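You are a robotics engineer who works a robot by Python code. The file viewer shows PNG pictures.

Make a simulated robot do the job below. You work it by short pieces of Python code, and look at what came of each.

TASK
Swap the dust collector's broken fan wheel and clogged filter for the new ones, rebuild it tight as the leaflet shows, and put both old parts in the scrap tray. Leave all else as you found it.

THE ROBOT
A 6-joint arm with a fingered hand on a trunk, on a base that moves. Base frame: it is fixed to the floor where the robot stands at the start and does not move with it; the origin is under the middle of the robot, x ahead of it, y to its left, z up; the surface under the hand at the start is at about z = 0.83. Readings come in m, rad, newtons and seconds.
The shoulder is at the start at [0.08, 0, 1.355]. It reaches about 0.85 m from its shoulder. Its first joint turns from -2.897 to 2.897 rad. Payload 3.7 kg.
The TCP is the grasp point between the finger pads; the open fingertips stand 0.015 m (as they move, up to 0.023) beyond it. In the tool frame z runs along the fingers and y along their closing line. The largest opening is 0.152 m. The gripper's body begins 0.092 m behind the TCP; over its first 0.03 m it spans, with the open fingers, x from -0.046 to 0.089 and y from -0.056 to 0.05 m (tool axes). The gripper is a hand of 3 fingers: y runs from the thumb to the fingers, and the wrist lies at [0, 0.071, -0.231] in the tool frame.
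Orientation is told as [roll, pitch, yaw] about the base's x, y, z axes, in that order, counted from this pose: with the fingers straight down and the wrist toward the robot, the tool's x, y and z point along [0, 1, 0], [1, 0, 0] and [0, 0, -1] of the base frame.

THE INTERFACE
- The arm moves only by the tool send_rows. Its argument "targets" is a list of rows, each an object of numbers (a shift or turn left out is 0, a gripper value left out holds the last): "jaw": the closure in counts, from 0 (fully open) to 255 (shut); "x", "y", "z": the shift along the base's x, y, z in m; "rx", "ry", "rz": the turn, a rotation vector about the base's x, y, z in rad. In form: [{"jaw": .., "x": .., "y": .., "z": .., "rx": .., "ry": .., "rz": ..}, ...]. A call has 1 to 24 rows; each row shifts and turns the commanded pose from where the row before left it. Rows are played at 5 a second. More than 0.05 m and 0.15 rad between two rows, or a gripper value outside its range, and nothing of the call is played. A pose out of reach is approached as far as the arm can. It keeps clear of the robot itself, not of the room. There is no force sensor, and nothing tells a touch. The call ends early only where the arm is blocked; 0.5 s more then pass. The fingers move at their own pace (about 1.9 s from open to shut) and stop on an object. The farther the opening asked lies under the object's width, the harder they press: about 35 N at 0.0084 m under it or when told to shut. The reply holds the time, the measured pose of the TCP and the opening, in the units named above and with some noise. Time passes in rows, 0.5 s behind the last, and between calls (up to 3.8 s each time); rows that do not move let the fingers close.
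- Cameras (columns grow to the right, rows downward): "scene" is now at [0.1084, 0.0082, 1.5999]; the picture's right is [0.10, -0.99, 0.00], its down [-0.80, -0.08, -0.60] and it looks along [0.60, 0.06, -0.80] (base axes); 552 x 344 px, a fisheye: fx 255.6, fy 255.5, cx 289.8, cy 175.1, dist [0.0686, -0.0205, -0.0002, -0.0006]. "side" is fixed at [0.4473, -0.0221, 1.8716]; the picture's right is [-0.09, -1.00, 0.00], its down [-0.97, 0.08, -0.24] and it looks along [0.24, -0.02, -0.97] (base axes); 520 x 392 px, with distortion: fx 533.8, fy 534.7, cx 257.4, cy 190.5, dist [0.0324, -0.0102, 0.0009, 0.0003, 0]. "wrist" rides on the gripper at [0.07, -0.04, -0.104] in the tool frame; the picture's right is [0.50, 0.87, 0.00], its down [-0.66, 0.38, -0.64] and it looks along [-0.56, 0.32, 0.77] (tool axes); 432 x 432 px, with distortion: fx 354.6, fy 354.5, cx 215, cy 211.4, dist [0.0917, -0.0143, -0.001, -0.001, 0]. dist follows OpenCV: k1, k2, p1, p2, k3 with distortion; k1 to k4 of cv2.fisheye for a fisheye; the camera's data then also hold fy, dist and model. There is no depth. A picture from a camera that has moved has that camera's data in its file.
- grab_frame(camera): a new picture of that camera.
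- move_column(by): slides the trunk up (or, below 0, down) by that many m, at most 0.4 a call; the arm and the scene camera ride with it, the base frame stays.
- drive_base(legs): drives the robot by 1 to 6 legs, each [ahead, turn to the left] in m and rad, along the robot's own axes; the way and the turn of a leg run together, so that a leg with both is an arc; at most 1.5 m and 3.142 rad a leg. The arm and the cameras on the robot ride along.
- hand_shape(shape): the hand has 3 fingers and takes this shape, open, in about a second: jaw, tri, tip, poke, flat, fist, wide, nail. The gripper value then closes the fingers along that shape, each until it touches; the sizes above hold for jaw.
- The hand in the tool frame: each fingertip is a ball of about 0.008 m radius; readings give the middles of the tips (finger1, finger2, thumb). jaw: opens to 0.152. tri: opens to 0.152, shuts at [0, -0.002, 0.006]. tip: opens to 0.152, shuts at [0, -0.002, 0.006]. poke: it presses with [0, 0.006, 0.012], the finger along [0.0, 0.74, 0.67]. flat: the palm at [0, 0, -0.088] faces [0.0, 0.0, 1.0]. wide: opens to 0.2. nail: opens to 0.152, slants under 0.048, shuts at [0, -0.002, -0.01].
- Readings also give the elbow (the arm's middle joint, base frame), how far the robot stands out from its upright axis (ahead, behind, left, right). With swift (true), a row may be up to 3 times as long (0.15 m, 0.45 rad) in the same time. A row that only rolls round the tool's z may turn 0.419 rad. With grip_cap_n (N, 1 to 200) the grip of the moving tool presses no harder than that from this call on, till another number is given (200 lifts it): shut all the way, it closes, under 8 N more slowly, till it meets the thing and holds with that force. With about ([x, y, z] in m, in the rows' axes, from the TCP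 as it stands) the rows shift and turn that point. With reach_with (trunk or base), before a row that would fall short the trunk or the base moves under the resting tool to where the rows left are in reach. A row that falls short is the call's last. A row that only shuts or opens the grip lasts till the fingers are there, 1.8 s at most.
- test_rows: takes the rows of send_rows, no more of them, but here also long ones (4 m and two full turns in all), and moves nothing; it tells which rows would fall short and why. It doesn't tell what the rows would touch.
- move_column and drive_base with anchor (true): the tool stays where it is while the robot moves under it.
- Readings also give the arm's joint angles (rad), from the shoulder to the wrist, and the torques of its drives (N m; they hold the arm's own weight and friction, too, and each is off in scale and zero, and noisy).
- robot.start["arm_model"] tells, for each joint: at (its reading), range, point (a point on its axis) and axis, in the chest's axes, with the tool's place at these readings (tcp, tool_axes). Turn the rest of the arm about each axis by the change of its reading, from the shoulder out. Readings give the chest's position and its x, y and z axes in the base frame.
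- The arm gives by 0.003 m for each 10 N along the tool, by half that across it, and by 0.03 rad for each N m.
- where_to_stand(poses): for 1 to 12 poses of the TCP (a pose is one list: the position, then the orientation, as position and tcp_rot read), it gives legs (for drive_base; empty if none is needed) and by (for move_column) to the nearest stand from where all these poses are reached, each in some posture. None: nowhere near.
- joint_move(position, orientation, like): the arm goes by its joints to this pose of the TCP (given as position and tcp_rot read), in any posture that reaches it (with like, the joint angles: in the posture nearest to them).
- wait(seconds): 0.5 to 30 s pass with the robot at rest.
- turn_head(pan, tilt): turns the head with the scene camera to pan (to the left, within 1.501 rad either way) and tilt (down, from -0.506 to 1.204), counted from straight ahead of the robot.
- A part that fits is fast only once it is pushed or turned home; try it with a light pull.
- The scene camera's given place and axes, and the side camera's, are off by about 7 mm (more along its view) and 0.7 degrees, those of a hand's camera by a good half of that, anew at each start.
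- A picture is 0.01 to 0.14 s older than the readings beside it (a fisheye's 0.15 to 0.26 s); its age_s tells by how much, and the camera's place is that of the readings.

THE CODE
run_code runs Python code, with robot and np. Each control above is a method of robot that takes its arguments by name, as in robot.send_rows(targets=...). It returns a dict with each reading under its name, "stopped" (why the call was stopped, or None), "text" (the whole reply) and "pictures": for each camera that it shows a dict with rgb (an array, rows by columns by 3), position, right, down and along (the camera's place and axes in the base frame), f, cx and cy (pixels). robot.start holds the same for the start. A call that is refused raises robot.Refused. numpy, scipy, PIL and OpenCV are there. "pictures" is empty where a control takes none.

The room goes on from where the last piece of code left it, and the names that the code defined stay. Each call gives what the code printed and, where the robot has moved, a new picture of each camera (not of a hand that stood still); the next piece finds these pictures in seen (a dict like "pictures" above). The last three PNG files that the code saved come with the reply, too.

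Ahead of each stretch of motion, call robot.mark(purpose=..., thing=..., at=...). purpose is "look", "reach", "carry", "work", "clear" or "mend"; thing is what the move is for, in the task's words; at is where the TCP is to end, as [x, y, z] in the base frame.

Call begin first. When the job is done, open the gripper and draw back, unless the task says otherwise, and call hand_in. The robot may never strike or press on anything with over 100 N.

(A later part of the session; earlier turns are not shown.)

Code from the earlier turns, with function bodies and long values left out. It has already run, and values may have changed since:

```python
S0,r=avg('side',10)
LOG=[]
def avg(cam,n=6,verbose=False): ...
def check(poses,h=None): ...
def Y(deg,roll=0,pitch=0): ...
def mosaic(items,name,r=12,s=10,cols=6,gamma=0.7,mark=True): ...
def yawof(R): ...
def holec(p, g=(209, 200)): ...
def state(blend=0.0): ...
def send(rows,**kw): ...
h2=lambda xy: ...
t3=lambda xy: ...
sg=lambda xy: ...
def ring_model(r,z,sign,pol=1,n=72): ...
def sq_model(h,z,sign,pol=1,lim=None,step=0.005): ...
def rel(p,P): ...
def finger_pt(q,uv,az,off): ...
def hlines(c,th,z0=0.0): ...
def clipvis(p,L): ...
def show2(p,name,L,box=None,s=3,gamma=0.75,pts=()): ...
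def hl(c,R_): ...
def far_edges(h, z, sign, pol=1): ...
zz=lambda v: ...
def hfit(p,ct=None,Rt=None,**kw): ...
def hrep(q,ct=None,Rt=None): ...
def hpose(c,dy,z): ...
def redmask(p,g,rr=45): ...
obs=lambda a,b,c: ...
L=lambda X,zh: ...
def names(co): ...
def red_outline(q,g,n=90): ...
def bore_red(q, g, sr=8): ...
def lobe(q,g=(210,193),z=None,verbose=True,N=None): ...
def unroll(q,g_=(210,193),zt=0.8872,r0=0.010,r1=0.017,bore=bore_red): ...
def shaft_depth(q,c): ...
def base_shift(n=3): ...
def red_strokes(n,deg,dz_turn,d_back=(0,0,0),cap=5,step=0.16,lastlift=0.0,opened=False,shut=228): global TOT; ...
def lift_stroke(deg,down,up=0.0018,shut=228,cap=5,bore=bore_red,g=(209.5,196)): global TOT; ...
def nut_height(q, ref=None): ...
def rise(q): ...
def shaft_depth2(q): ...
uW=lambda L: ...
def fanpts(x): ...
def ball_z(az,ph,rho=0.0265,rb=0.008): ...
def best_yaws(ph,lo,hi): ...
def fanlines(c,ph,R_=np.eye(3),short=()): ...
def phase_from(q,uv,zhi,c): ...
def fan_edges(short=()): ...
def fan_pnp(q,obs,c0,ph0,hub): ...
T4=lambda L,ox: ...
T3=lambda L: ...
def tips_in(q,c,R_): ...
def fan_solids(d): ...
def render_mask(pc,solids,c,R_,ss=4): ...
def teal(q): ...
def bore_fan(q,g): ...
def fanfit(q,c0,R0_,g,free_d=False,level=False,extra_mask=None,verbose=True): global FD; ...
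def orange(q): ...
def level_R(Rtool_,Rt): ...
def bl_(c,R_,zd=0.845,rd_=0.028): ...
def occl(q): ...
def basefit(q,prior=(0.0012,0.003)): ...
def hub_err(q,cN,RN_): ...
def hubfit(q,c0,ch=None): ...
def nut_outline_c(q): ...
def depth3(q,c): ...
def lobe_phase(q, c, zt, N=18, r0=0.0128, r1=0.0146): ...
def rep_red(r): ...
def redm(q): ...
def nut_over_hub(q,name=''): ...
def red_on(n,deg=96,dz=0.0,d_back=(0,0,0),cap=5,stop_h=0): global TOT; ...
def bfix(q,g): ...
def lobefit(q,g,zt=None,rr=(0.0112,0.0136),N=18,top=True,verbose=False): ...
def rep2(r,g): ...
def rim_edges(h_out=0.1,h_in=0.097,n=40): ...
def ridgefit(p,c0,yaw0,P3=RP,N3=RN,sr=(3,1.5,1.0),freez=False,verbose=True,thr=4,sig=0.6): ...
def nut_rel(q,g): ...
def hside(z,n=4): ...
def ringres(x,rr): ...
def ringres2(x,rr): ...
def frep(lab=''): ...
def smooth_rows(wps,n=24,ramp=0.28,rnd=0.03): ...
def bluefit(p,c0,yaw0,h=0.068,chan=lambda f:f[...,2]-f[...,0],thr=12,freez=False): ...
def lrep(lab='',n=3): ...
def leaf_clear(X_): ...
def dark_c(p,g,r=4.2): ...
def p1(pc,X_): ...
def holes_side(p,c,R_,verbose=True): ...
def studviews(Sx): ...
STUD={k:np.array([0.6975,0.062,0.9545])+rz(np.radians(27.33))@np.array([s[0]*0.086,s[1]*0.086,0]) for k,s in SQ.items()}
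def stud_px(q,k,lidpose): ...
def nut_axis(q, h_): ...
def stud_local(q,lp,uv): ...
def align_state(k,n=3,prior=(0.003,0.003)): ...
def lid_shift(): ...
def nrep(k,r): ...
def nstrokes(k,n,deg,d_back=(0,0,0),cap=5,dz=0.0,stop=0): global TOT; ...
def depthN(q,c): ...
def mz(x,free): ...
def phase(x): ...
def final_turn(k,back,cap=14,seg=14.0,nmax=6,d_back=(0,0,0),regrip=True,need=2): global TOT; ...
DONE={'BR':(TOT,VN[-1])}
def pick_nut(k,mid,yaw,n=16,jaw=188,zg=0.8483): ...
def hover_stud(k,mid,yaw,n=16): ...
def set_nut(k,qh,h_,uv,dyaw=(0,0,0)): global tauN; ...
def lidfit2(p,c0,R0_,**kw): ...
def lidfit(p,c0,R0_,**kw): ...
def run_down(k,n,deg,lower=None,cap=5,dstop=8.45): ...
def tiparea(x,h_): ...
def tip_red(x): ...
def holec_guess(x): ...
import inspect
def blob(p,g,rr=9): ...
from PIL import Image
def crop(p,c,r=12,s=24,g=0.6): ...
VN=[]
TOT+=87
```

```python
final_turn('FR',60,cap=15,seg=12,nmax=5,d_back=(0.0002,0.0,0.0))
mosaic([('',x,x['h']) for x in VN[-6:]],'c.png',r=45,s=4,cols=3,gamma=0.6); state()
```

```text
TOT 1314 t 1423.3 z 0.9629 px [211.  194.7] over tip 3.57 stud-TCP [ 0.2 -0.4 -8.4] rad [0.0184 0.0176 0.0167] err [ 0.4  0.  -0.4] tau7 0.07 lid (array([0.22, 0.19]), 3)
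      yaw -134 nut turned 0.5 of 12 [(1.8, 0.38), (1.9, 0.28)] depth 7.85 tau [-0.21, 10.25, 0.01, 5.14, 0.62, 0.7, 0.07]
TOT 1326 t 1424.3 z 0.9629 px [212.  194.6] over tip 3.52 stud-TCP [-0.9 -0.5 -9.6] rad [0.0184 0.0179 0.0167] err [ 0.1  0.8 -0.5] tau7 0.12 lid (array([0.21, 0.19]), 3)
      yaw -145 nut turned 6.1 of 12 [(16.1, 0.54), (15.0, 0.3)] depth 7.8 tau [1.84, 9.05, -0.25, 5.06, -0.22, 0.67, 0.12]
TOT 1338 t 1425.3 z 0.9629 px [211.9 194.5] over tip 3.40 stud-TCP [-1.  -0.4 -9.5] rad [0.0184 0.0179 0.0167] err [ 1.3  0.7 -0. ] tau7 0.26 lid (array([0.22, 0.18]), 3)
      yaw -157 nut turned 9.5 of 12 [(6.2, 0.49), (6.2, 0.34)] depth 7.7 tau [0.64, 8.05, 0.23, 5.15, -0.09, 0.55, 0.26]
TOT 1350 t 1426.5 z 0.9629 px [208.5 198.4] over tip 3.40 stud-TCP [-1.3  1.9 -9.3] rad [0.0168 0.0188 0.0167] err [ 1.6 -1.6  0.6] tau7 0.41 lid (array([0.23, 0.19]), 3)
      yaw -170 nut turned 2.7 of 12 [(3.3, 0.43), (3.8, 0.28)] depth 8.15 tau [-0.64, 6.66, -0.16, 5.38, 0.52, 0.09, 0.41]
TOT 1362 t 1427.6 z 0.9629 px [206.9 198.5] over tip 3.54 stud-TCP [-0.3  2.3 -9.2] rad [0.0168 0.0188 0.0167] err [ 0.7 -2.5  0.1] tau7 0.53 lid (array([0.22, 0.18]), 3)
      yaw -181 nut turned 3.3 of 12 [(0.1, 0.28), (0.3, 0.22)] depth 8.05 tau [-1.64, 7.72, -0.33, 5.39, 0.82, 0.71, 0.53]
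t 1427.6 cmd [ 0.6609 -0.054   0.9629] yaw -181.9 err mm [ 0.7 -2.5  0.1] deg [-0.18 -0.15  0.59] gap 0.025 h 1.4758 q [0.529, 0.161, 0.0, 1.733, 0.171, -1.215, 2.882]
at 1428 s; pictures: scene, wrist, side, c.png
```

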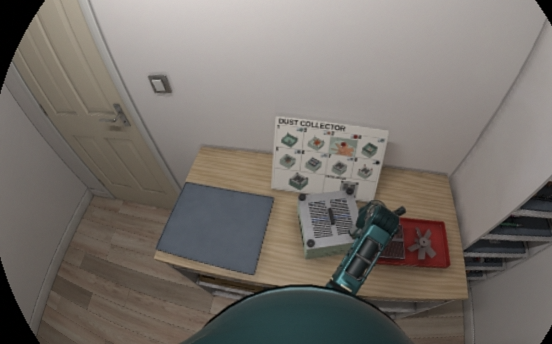

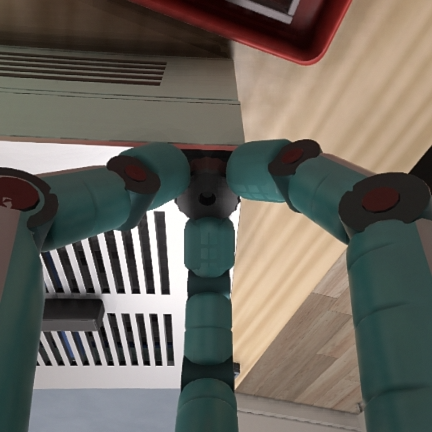

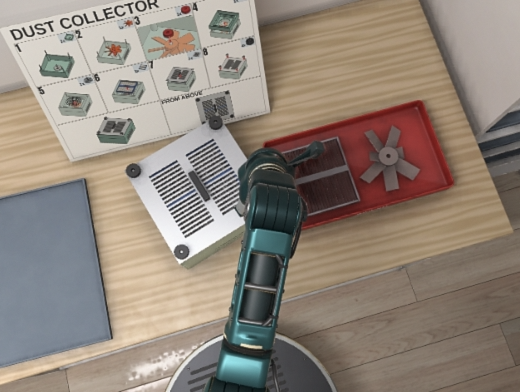

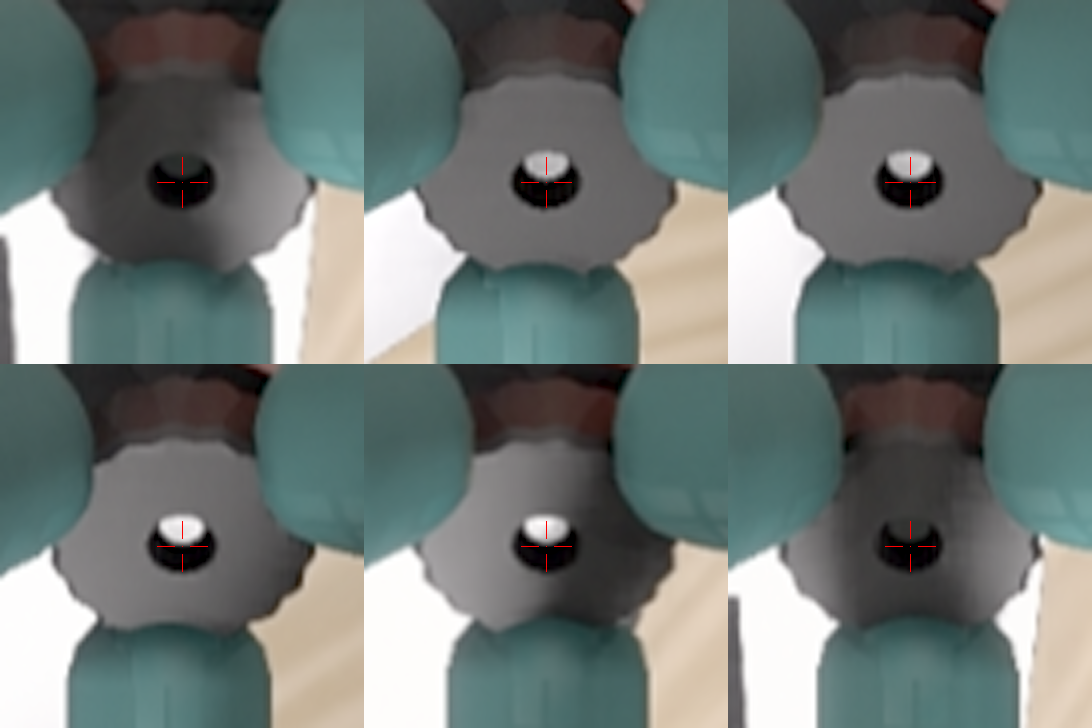

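```python
DONE['FR']=VN
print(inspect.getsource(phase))
for k in ('BR','FL','BL','FR'):
    L=DONE[k]; print(k,type(L),len(L))
    try:
        L=L if isinstance(L,list) else L[0]
        p0=None
        for x in L[-14:]:
            ph,_=phase(x)
            try: dp=depthN(x,x['h'])
            except Exception: dp=None
            print('   yaw %.0f'%yawof(x['R']),'ph %.1f'%ph,'' if p0 is None else 'mv %.1f'%((p0-ph+3)%20-3),'tau7',x['tau'][-1],'depth',dp,'px',x['h'].round(1)); p0=ph
    except Exception as e: print('err',e)
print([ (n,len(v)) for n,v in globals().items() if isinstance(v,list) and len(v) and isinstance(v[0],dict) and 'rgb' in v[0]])
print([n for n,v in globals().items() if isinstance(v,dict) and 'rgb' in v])
```

```text
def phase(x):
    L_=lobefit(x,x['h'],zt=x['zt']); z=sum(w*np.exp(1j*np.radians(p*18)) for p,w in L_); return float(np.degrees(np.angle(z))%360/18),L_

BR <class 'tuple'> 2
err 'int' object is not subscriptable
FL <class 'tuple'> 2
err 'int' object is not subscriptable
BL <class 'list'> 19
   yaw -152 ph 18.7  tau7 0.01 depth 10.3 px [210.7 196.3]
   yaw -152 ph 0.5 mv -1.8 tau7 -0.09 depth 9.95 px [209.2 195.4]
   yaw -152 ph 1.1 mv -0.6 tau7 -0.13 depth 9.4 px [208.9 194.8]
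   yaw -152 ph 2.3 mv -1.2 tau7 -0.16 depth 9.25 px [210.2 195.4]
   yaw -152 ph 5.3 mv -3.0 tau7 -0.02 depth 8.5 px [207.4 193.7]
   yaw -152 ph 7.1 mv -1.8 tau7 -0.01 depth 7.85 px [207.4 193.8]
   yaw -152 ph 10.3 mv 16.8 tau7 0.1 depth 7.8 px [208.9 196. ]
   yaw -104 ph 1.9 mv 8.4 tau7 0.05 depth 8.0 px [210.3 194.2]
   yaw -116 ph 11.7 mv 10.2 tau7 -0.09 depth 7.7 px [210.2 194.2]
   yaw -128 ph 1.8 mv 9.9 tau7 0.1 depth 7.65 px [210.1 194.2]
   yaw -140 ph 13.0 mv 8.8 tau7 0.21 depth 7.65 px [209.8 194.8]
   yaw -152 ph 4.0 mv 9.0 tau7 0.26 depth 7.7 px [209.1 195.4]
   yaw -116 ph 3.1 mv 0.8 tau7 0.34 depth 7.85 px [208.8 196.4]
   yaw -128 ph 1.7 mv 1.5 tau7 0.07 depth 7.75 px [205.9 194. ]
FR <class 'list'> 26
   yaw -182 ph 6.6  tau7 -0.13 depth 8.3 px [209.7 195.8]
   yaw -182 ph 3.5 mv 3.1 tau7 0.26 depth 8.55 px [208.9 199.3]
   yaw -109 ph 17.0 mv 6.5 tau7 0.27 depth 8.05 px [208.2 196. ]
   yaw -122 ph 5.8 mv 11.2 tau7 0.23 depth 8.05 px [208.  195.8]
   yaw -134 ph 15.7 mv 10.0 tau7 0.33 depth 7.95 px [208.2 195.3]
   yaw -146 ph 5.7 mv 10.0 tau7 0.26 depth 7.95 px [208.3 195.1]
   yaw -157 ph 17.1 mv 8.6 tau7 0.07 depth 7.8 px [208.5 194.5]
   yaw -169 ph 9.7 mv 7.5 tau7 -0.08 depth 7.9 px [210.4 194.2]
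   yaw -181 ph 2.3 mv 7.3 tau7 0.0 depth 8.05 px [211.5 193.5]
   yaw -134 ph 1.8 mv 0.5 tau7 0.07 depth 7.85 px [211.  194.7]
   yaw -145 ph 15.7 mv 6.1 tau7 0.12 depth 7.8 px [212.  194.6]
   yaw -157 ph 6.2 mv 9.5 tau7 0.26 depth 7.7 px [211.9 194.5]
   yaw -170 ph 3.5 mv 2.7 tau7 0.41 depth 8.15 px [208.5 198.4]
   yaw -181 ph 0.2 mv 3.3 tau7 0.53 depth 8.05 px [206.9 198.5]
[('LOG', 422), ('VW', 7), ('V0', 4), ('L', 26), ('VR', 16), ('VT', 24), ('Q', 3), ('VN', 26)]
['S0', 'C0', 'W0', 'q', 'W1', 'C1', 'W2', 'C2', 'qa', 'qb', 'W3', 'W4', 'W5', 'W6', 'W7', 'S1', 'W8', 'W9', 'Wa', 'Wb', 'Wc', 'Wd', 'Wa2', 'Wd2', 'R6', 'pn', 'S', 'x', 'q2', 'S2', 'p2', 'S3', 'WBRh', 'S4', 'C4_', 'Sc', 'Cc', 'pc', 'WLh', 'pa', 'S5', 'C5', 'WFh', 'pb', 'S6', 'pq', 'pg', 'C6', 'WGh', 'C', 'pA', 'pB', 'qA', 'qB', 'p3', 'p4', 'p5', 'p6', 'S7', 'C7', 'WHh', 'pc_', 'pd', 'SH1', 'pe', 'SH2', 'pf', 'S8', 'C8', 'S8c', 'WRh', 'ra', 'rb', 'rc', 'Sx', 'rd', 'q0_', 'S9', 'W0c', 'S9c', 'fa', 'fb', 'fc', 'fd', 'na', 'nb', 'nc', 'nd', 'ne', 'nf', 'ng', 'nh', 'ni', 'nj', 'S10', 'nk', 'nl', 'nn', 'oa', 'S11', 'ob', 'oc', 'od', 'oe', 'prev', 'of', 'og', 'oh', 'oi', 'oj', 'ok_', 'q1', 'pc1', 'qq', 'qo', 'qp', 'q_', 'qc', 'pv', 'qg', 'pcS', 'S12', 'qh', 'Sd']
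at 1428 s; pictures: none, as the robot has not moved
```

```python
for k in ('BR','FL'):
    T_,L=DONE[k]; print(k,T_,len(L)); p0=None
    for x in L[-16:]:
        try:
            ph,_=phase(x)
        except Exception as e: print('err',e); continue
        try: dp=depthN(x,x['h'])
        except Exception: dp=None
        print('   yaw %.0f'%yawof(x['R']),'ph %.1f'%ph,'' if p0 is None else 'mv %.1f'%((p0-ph+3)%20-3),'tau7',x['tau'][-1],'depth',dp,'px',x['h'].round(1)); p0=ph
print(LOG[0].keys())
for i,x in enumerate(LOG[:140]):
    if 'P' in x: print(i,np.round(x['P'],3),round(yawof(x['R'])),end=' | ')
Sd2=avg('side',12); show2(Sd2,'c.png',[],(0,0,290,170),5,0.9)
```

```text
BR 1291 21
Traceback (most recent call last):
  File "code319", line 3, in <module>
    for x in L[-16:]:
             ~^^^^^^
KeyError: slice(-16, None, None)
at 1428 s; pictures: none, as the robot has not moved
```

```python
print(LOG[0].keys())
def which(x):
    for k,s in STUD.items():
        if np.hypot(*(x['P'][:2]-s[:2]))<0.012 and x['P'][2]<0.972 and x['P'][2]>0.955: return k
runs=[]
for i,x in enumerate(LOG):
    k=which(x) if 'P' in x else None
    if runs and runs[-1][0]==k: runs[-1][2]=i
    else: runs.append([k,i,i])
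print([r_ for r_ in runs if r_[0]])
Sd2=avg('side',12); show2(Sd2,'c.png',[],(0,0,290,170),5,0.9)
```

```text
dict_keys(['position', 'right', 'down', 'along', 'f', 'cx', 'cy', 'fy', 'dist', 'model', 'age_s', 'rgb', 'fl', 'P', 'R', 'tips', 'gap'])
[['BL', 2, 28], ['FR', 33, 49], ['FL', 53, 71], ['BR', 75, 90], ['BR', 291, 316], ['FL', 324, 353], ['BL', 360, 380], ['FR', 392, 421]]
at 1428 s; pictures: c.png
```

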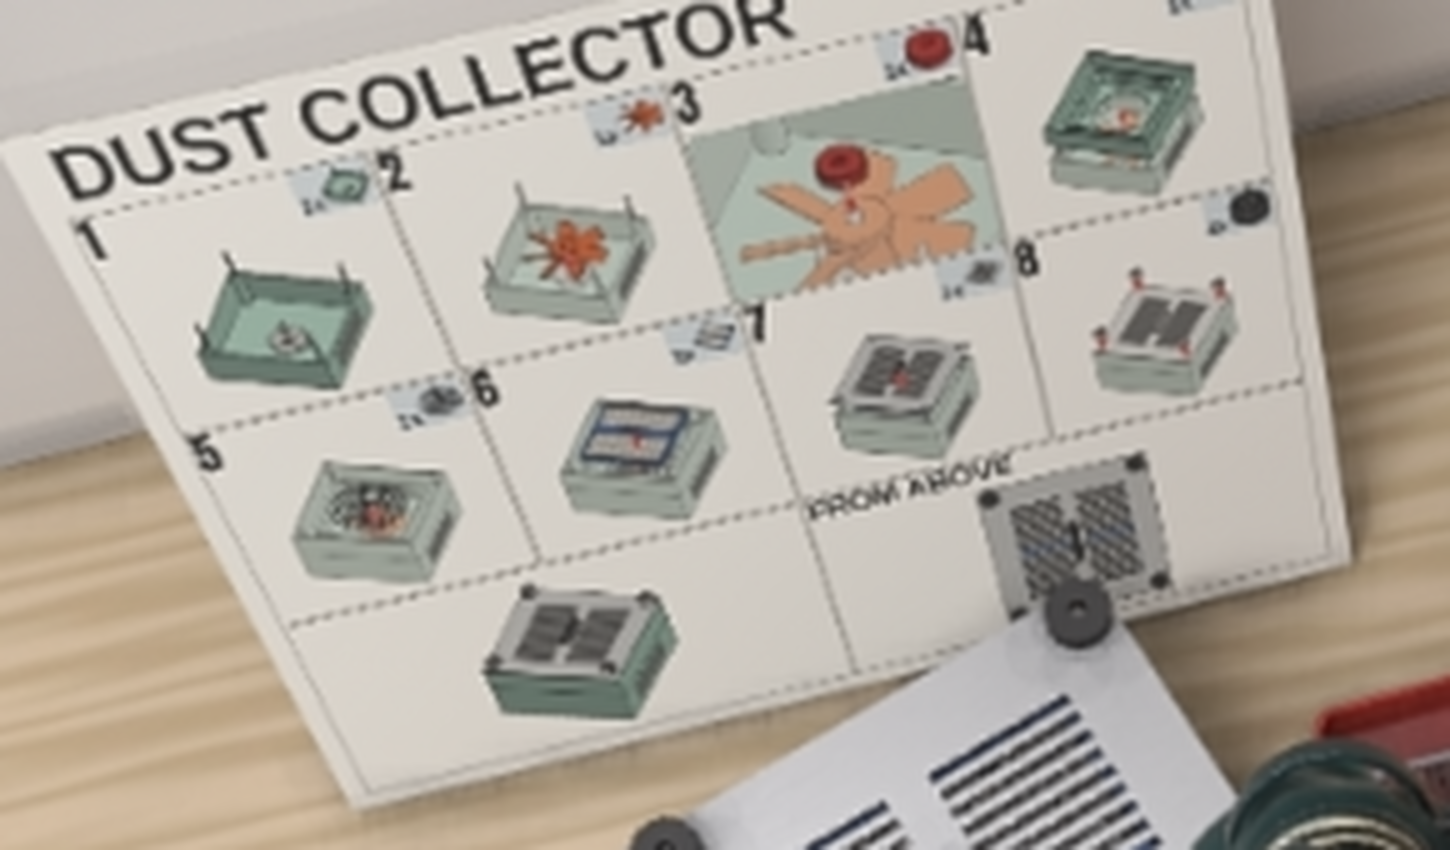

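```python
def info(i):
    x=LOG[i]; h,_=holec(x); 
    try: dp=depthN(x,h)
    except Exception: dp=None
    try:
        L_=lobefit(x,h,zt=x.get('zt',0.9582)); z=sum(w*np.exp(1j*np.radians(p*18)) for p,w in L_); ph=float(np.degrees(np.angle(z))%360/18); am=abs(z)
    except Exception as e: ph=np.nan; am=0
    return h,dp,ph,am
for k,a,b in [('BL',2,12),('FR',33,39),('FL',53,59),('BR',75,80),('BR',305,316),('FL',342,353)]:
    print(k); p0=None
    for i in range(a,b+1):
        x=LOG[i]; h,dp,ph,am=info(i)
        print('  ',i,'yaw %.0f'%yawof(x['R']),'z %.4f'%x['P'][2],'gap %.4f'%x['gap'],'px',h.round(1),'depth',dp,'ph %.1f (%.2f)'%(ph,am),'' if p0 is None else 'mv %.1f'%((p0-ph+10)%20-10),'tau7',x['tau'][-1] if 'tau' in x else None); p0=ph
```

```text
BL
   2 yaw -143 z 0.9638 gap 0.0395 px [207.4 197.9] depth 8.0 ph 19.4 (0.71)  tau7 None
   3 yaw -143 z 0.9637 gap 0.0211 px [209.6 199.2] depth 8.2 ph 19.2 (0.75) mv 0.2 tau7 None
   4 yaw -53 z 0.9626 gap 0.0200 px [209.9 200.7] depth 8.5 ph 8.7 (0.63) mv -9.6 tau7 None
   5 yaw -53 z 0.9626 gap 0.0200 px [210.1 200.7] depth 8.45 ph 8.7 (0.52) mv 0.1 tau7 None
   6 yaw -53 z 0.9639 gap 0.0372 px [204. 197.] depth 8.55 ph 8.9 (0.76) mv -0.2 tau7 None
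   7 yaw -151 z 0.9601 gap 0.0368 px [209.5 200.6] depth 8.5 ph 9.8 (0.72) mv -0.9 tau7 None
   8 yaw -152 z 0.9603 gap 0.0214 px [210.2 201.5] depth 8.55 ph 10.1 (0.79) mv -0.3 tau7 None
   9 yaw -47 z 0.9601 gap 0.0211 px [222.6 204.7] depth 9.25 ph 6.3 (0.31) mv 3.7 tau7 None
   10 yaw -47 z 0.9605 gap 0.0383 px [209.7 200.5] depth 9.5 ph 5.9 (0.75) mv 0.4 tau7 None
   11 yaw -151 z 0.9609 gap 0.0388 px [210.5 200.4] depth 9.0 ph 6.2 (0.79) mv -0.3 tau7 None
   12 yaw -151 z 0.9600 gap 0.0250 px [209.7 200. ] depth 9.25 ph 6.3 (0.71) mv -0.1 tau7 None
FR
   33 yaw -182 z 0.9643 gap 0.0410 px [209.7 194.3] depth 8.7 ph 17.8 (0.54)  tau7 None
   34 yaw -182 z 0.9636 gap 0.0201 px [210.4 195.2] depth 8.65 ph 17.3 (0.66) mv 0.6 tau7 None
   35 yaw -95 z 0.9632 gap 0.0194 px [210.6 195.8] depth 8.6 ph 3.4 (0.56) mv -6.1 tau7 None
   36 yaw -95 z 0.9631 gap 0.0183 px [209.9 195.9] depth 9.05 ph 10.2 (0.69) mv -6.8 tau7 None
   37 yaw -95 z 0.9632 gap 0.0200 px [208.5 196.4] depth 9.4 ph 14.5 (0.62) mv -4.4 tau7 None
   38 yaw -95 z 0.9631 gap 0.0186 px [208.1 197.2] depth 9.65 ph 18.3 (0.38) mv -3.8 tau7 None
   39 yaw -95 z 0.9618 gap 0.0186 px [209.4 198.9] depth 10.3 ph 3.5 (0.67) mv -5.2 tau7 None
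FL
   53 yaw -160 z 0.9644 gap 0.0405 px [211.  191.5] depth 8.05 ph 17.9 (0.84)  tau7 None
   54 yaw -160 z 0.9640 gap 0.0241 px [208.3 194.3] depth 8.3 ph 18.5 (0.79) mv -0.6 tau7 None
   55 yaw -80 z 0.9645 gap 0.0242 px [208.2 195.5] depth None ph 13.6 (0.68) mv 4.9 tau7 None
   56 yaw -80 z 0.9638 gap 0.0221 px [211.1 195.6] depth 8.85 ph 10.5 (0.65) mv 3.1 tau7 None
   57 yaw -80 z 0.9633 gap 0.0229 px [210. 196.] depth None ph 9.4 (0.60) mv 1.1 tau7 None
   58 yaw -80 z 0.9639 gap 0.0194 px [209.9 197.8] depth None ph 6.4 (0.56) mv 3.0 tau7 None
   59 yaw -80 z 0.9630 gap 0.0217 px [210.2 197.5] depth None ph 3.2 (0.62) mv 3.2 tau7 None
BR
   75 yaw -170 z 0.9637 gap 0.0420 px [210.1 190.6] depth 8.3 ph 18.7 (0.76)  tau7 None
   76 yaw -170 z 0.9634 gap 0.0295 px [206.9 193.7] depth 8.35 ph 18.0 (0.68) mv 0.7 tau7 None
   77 yaw -83 z 0.9626 gap 0.0302 px [206.3 194.3] depth 8.55 ph 0.9 (0.68) mv -3.0 tau7 None
   78 yaw -83 z 0.9649 gap 0.0197 px [207.9 194.9] depth 8.75 ph 6.3 (0.89) mv -5.4 tau7 None
   79 yaw -83 z 0.9635 gap 0.0223 px [208.8 196.7] depth 9.35 ph 10.0 (0.76) mv -3.7 tau7 None
   80 yaw -83 z 0.9636 gap 0.0213 px [208.5 196.2] depth 9.75 ph 15.1 (0.84) mv -5.1 tau7 None
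BR
   305 yaw -169 z 0.9632 gap 0.0203 px [208.9 195.9] depth 8.25 ph 13.1 (0.56)  tau7 0.16
   306 yaw -97 z 0.9626 gap 0.0191 px [209.2 196.6] depth 8.15 ph 0.4 (0.77) mv -7.3 tau7 -0.08
   307 yaw -111 z 0.9629 gap 0.0191 px [209.2 196.5] depth 8.1 ph 7.0 (0.87) mv -6.6 tau7 0.02
   308 yaw -125 z 0.9622 gap 0.0189 px [209.3 195.6] depth 7.85 ph 14.2 (0.88) mv -7.2 tau7 0.03
   309 yaw -139 z 0.9630 gap 0.0189 px [209.5 195. ] depth 8.15 ph 1.4 (0.89) mv -7.2 tau7 -0.05
   310 yaw -153 z 0.9636 gap 0.0189 px [209.7 194.7] depth 7.95 ph 9.2 (0.84) mv -7.8 tau7 0.03
   311 yaw -167 z 0.9635 gap 0.0188 px [210.3 194.4] depth 8.1 ph 17.8 (0.71) mv -8.7 tau7 -0.05
   312 yaw -111 z 0.9647 gap 0.0228 px [212.2 191.3] depth 7.7 ph 16.1 (0.79) mv 1.7 tau7 0.28
   313 yaw -138 z 0.9645 gap 0.0228 px [211.4 192.6] depth 7.8 ph 14.9 (0.74) mv 1.2 tau7 0.22
   314 yaw -139 z 0.9639 gap 0.0260 px [208.2 193.7] depth 7.75 ph 15.7 (0.70) mv -0.8 tau7 0.12
   315 yaw -149 z 0.9635 gap 0.0243 px [207. 192.] depth 7.9 ph 15.6 (0.80) mv 0.1 tau7 0.31
   316 yaw -158 z 0.9632 gap 0.0243 px [205.2 190.7] depth 8.0 ph 14.1 (0.76) mv 1.5 tau7 0.25
FL
   342 yaw -121 z 0.9628 gap 0.0205 px [209.9 195.2] depth 8.15 ph 2.3 (0.80)  tau7 0.05
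   343 yaw -134 z 0.9632 gap 0.0205 px [209.4 194.5] depth 7.95 ph 10.4 (0.75) mv -8.1 tau7 0.08
   344 yaw -147 z 0.9626 gap 0.0205 px [209.3 194.3] depth 8.1 ph 19.2 (0.72) mv -8.7 tau7 -0.02
   345 yaw -160 z 0.9637 gap 0.0205 px [209.2 194. ] depth 8.1 ph 7.2 (0.74) mv -8.0 tau7 0.1
   346 yaw -96 z 0.9646 gap 0.0227 px [211.7 193.1] depth 8.45 ph 0.8 (0.48) mv 6.4 tau7 -0.08
   347 yaw -108 z 0.9642 gap 0.0227 px [211.9 193. ] depth 8.0 ph 9.0 (0.51) mv -8.2 tau7 0.03
   348 yaw -120 z 0.9638 gap 0.0226 px [211.7 193.2] depth 7.8 ph 18.9 (0.63) mv -9.9 tau7 0.16
   349 yaw -132 z 0.9638 gap 0.0224 px [211.5 193.3] depth 7.85 ph 7.9 (0.67) mv -9.0 tau7 0.13
   350 yaw -144 z 0.9634 gap 0.0231 px [211.3 193.6] depth 7.65 ph 17.4 (0.82) mv -9.5 tau7 0.17
   351 yaw -156 z 0.9640 gap 0.0233 px [211. 194.] depth 7.7 ph 8.3 (0.70) mv 9.1 tau7 0.25
   352 yaw -120 z 0.9620 gap 0.0244 px [207.8 195.3] depth 7.75 ph 7.9 (0.67) mv 0.4 tau7 0.55
   353 yaw -132 z 0.9625 gap 0.0252 px [206.  192.8] depth 7.85 ph 5.5 (0.48) mv 2.4 tau7 0.28
at 1428 s; pictures: none, as the robot has not moved
```

```python
goal=np.array([0.50,-0.17,1.06])
rows,ps=smooth_rows([((0.6609,-0.054,1.0),Y(-181)),(tuple(goal),Y(-178))],12,rnd=0.025)
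print(check(ps))
for p_,R_ in ps: print(np.round(p_,3), round(yawof(R_)))
assert '.' not in check(ps)
robot.mark(purpose="clear",thing="dust collector",at=[float(x) for x in goal])
for i,j in zip(range(3,10),(160,130,100,70,45,20,0)): rows[i]['jaw']=j
r=send([dict(jaw=188)]+rows,grip_cap_n=200); state(); print(r['stopped'], lid_shift())
```

```text
reach ############ max step 0.0261
############
[ 0.661 -0.054  0.967] -182
[ 0.661 -0.054  0.982] -181
[ 0.654 -0.059  1.002] -181
[ 0.634 -0.073  1.01 ] -181
[ 0.614 -0.088  1.018] -180
[ 0.594 -0.103  1.025] -180
[ 0.573 -0.117  1.033] -179
[ 0.553 -0.132  1.04 ] -179
[ 0.533 -0.146  1.048] -179
[ 0.515 -0.16   1.055] -178
[ 0.503 -0.168  1.059] -178
[ 0.5  -0.17  1.06] -178
t 1432.1 cmd [ 0.5  -0.17  1.06] yaw -178.0 err mm [1.  0.3 0.1] deg [-0.09 -0.29 -0.04] gap 0.1507 h 1.4745 q [1.136, 0.073, 0.0, 2.248, 0.555, -1.805, 2.499]
None (array([0.26, 0.2 ]), 4)
at 1432 s; pictures: scene, wrist, side
```

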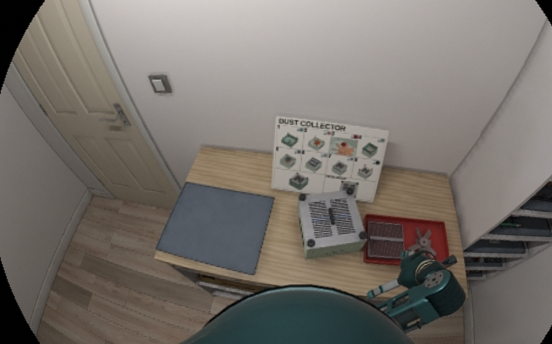

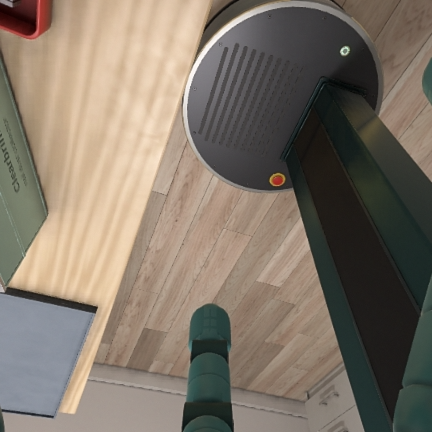

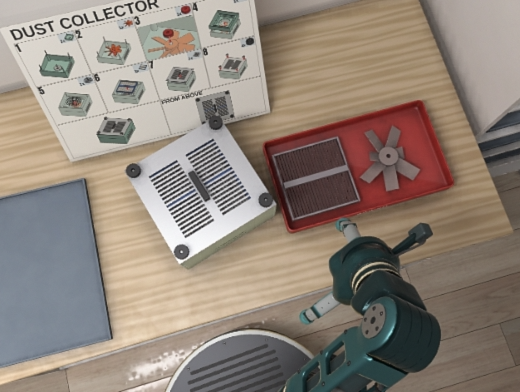

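```python
SE=avg('side',12); CE=avg('scene',8)
def up(p,box,s):
    x0,y0,x1,y1=box; return np.array(Image.fromarray(p['rgb'][y0:y1,x0:x1]).resize(((x1-x0)*s,(y1-y0)*s),Image.BICUBIC))
Image.fromarray(np.hstack([up(S0,(0,0,520,392),2),up(SE,(0,0,520,392),2)])).save('a.png')
Image.fromarray(up(SE,(110,85,470,285),4)).save('b.png')
Image.fromarray(up(CE,(140,100,490,310),4)).save('c.png')
```

```text
at 1432 s; pictures: b.png, c.png
```

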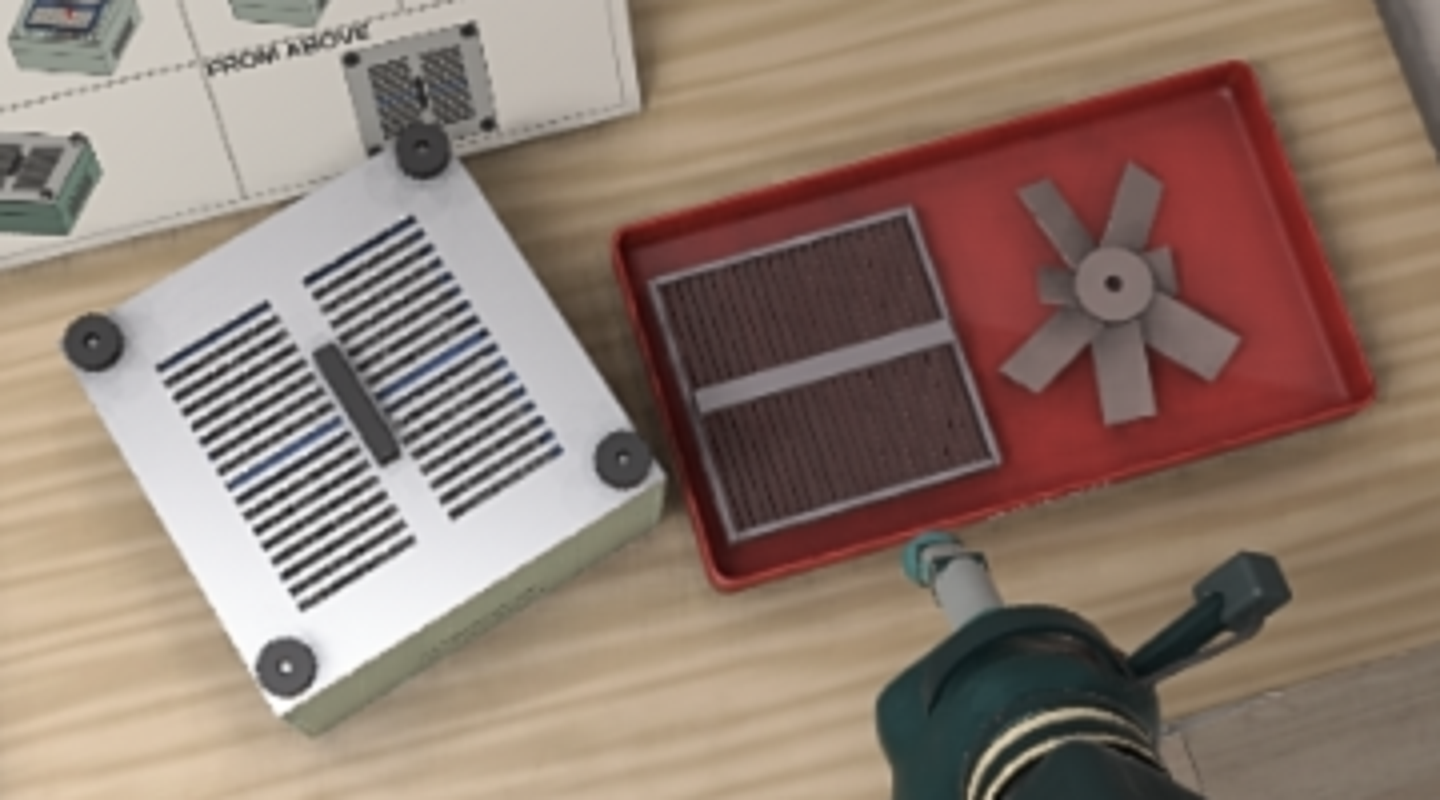

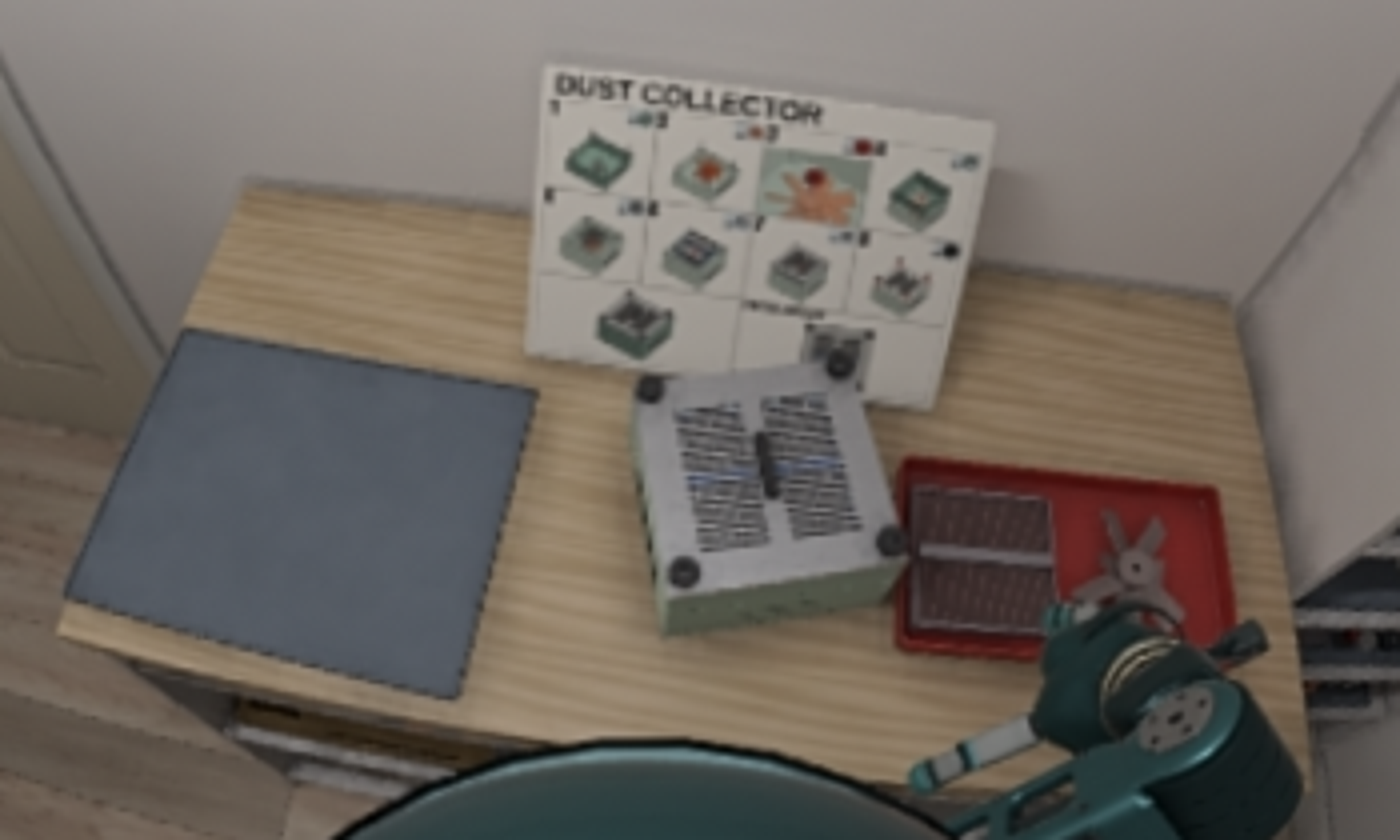

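```python
Image.fromarray(np.hstack([up(S0,(0,0,520,392),1),up(SE,(0,0,520,392),1)])).resize((1560,588),Image.BICUBIC).save('cmp.png')
```

```text
at 1432 s; pictures: cmp.png
```

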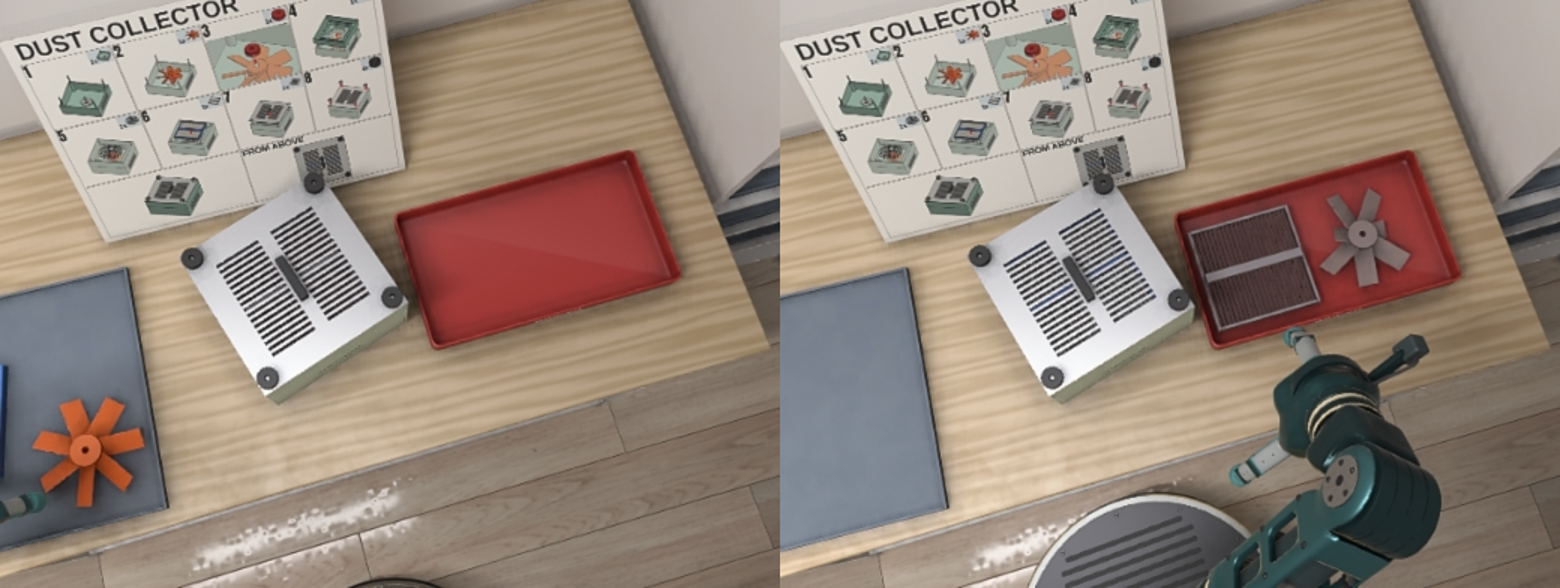

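Request:
hand_in()

```text
Handed in.
```

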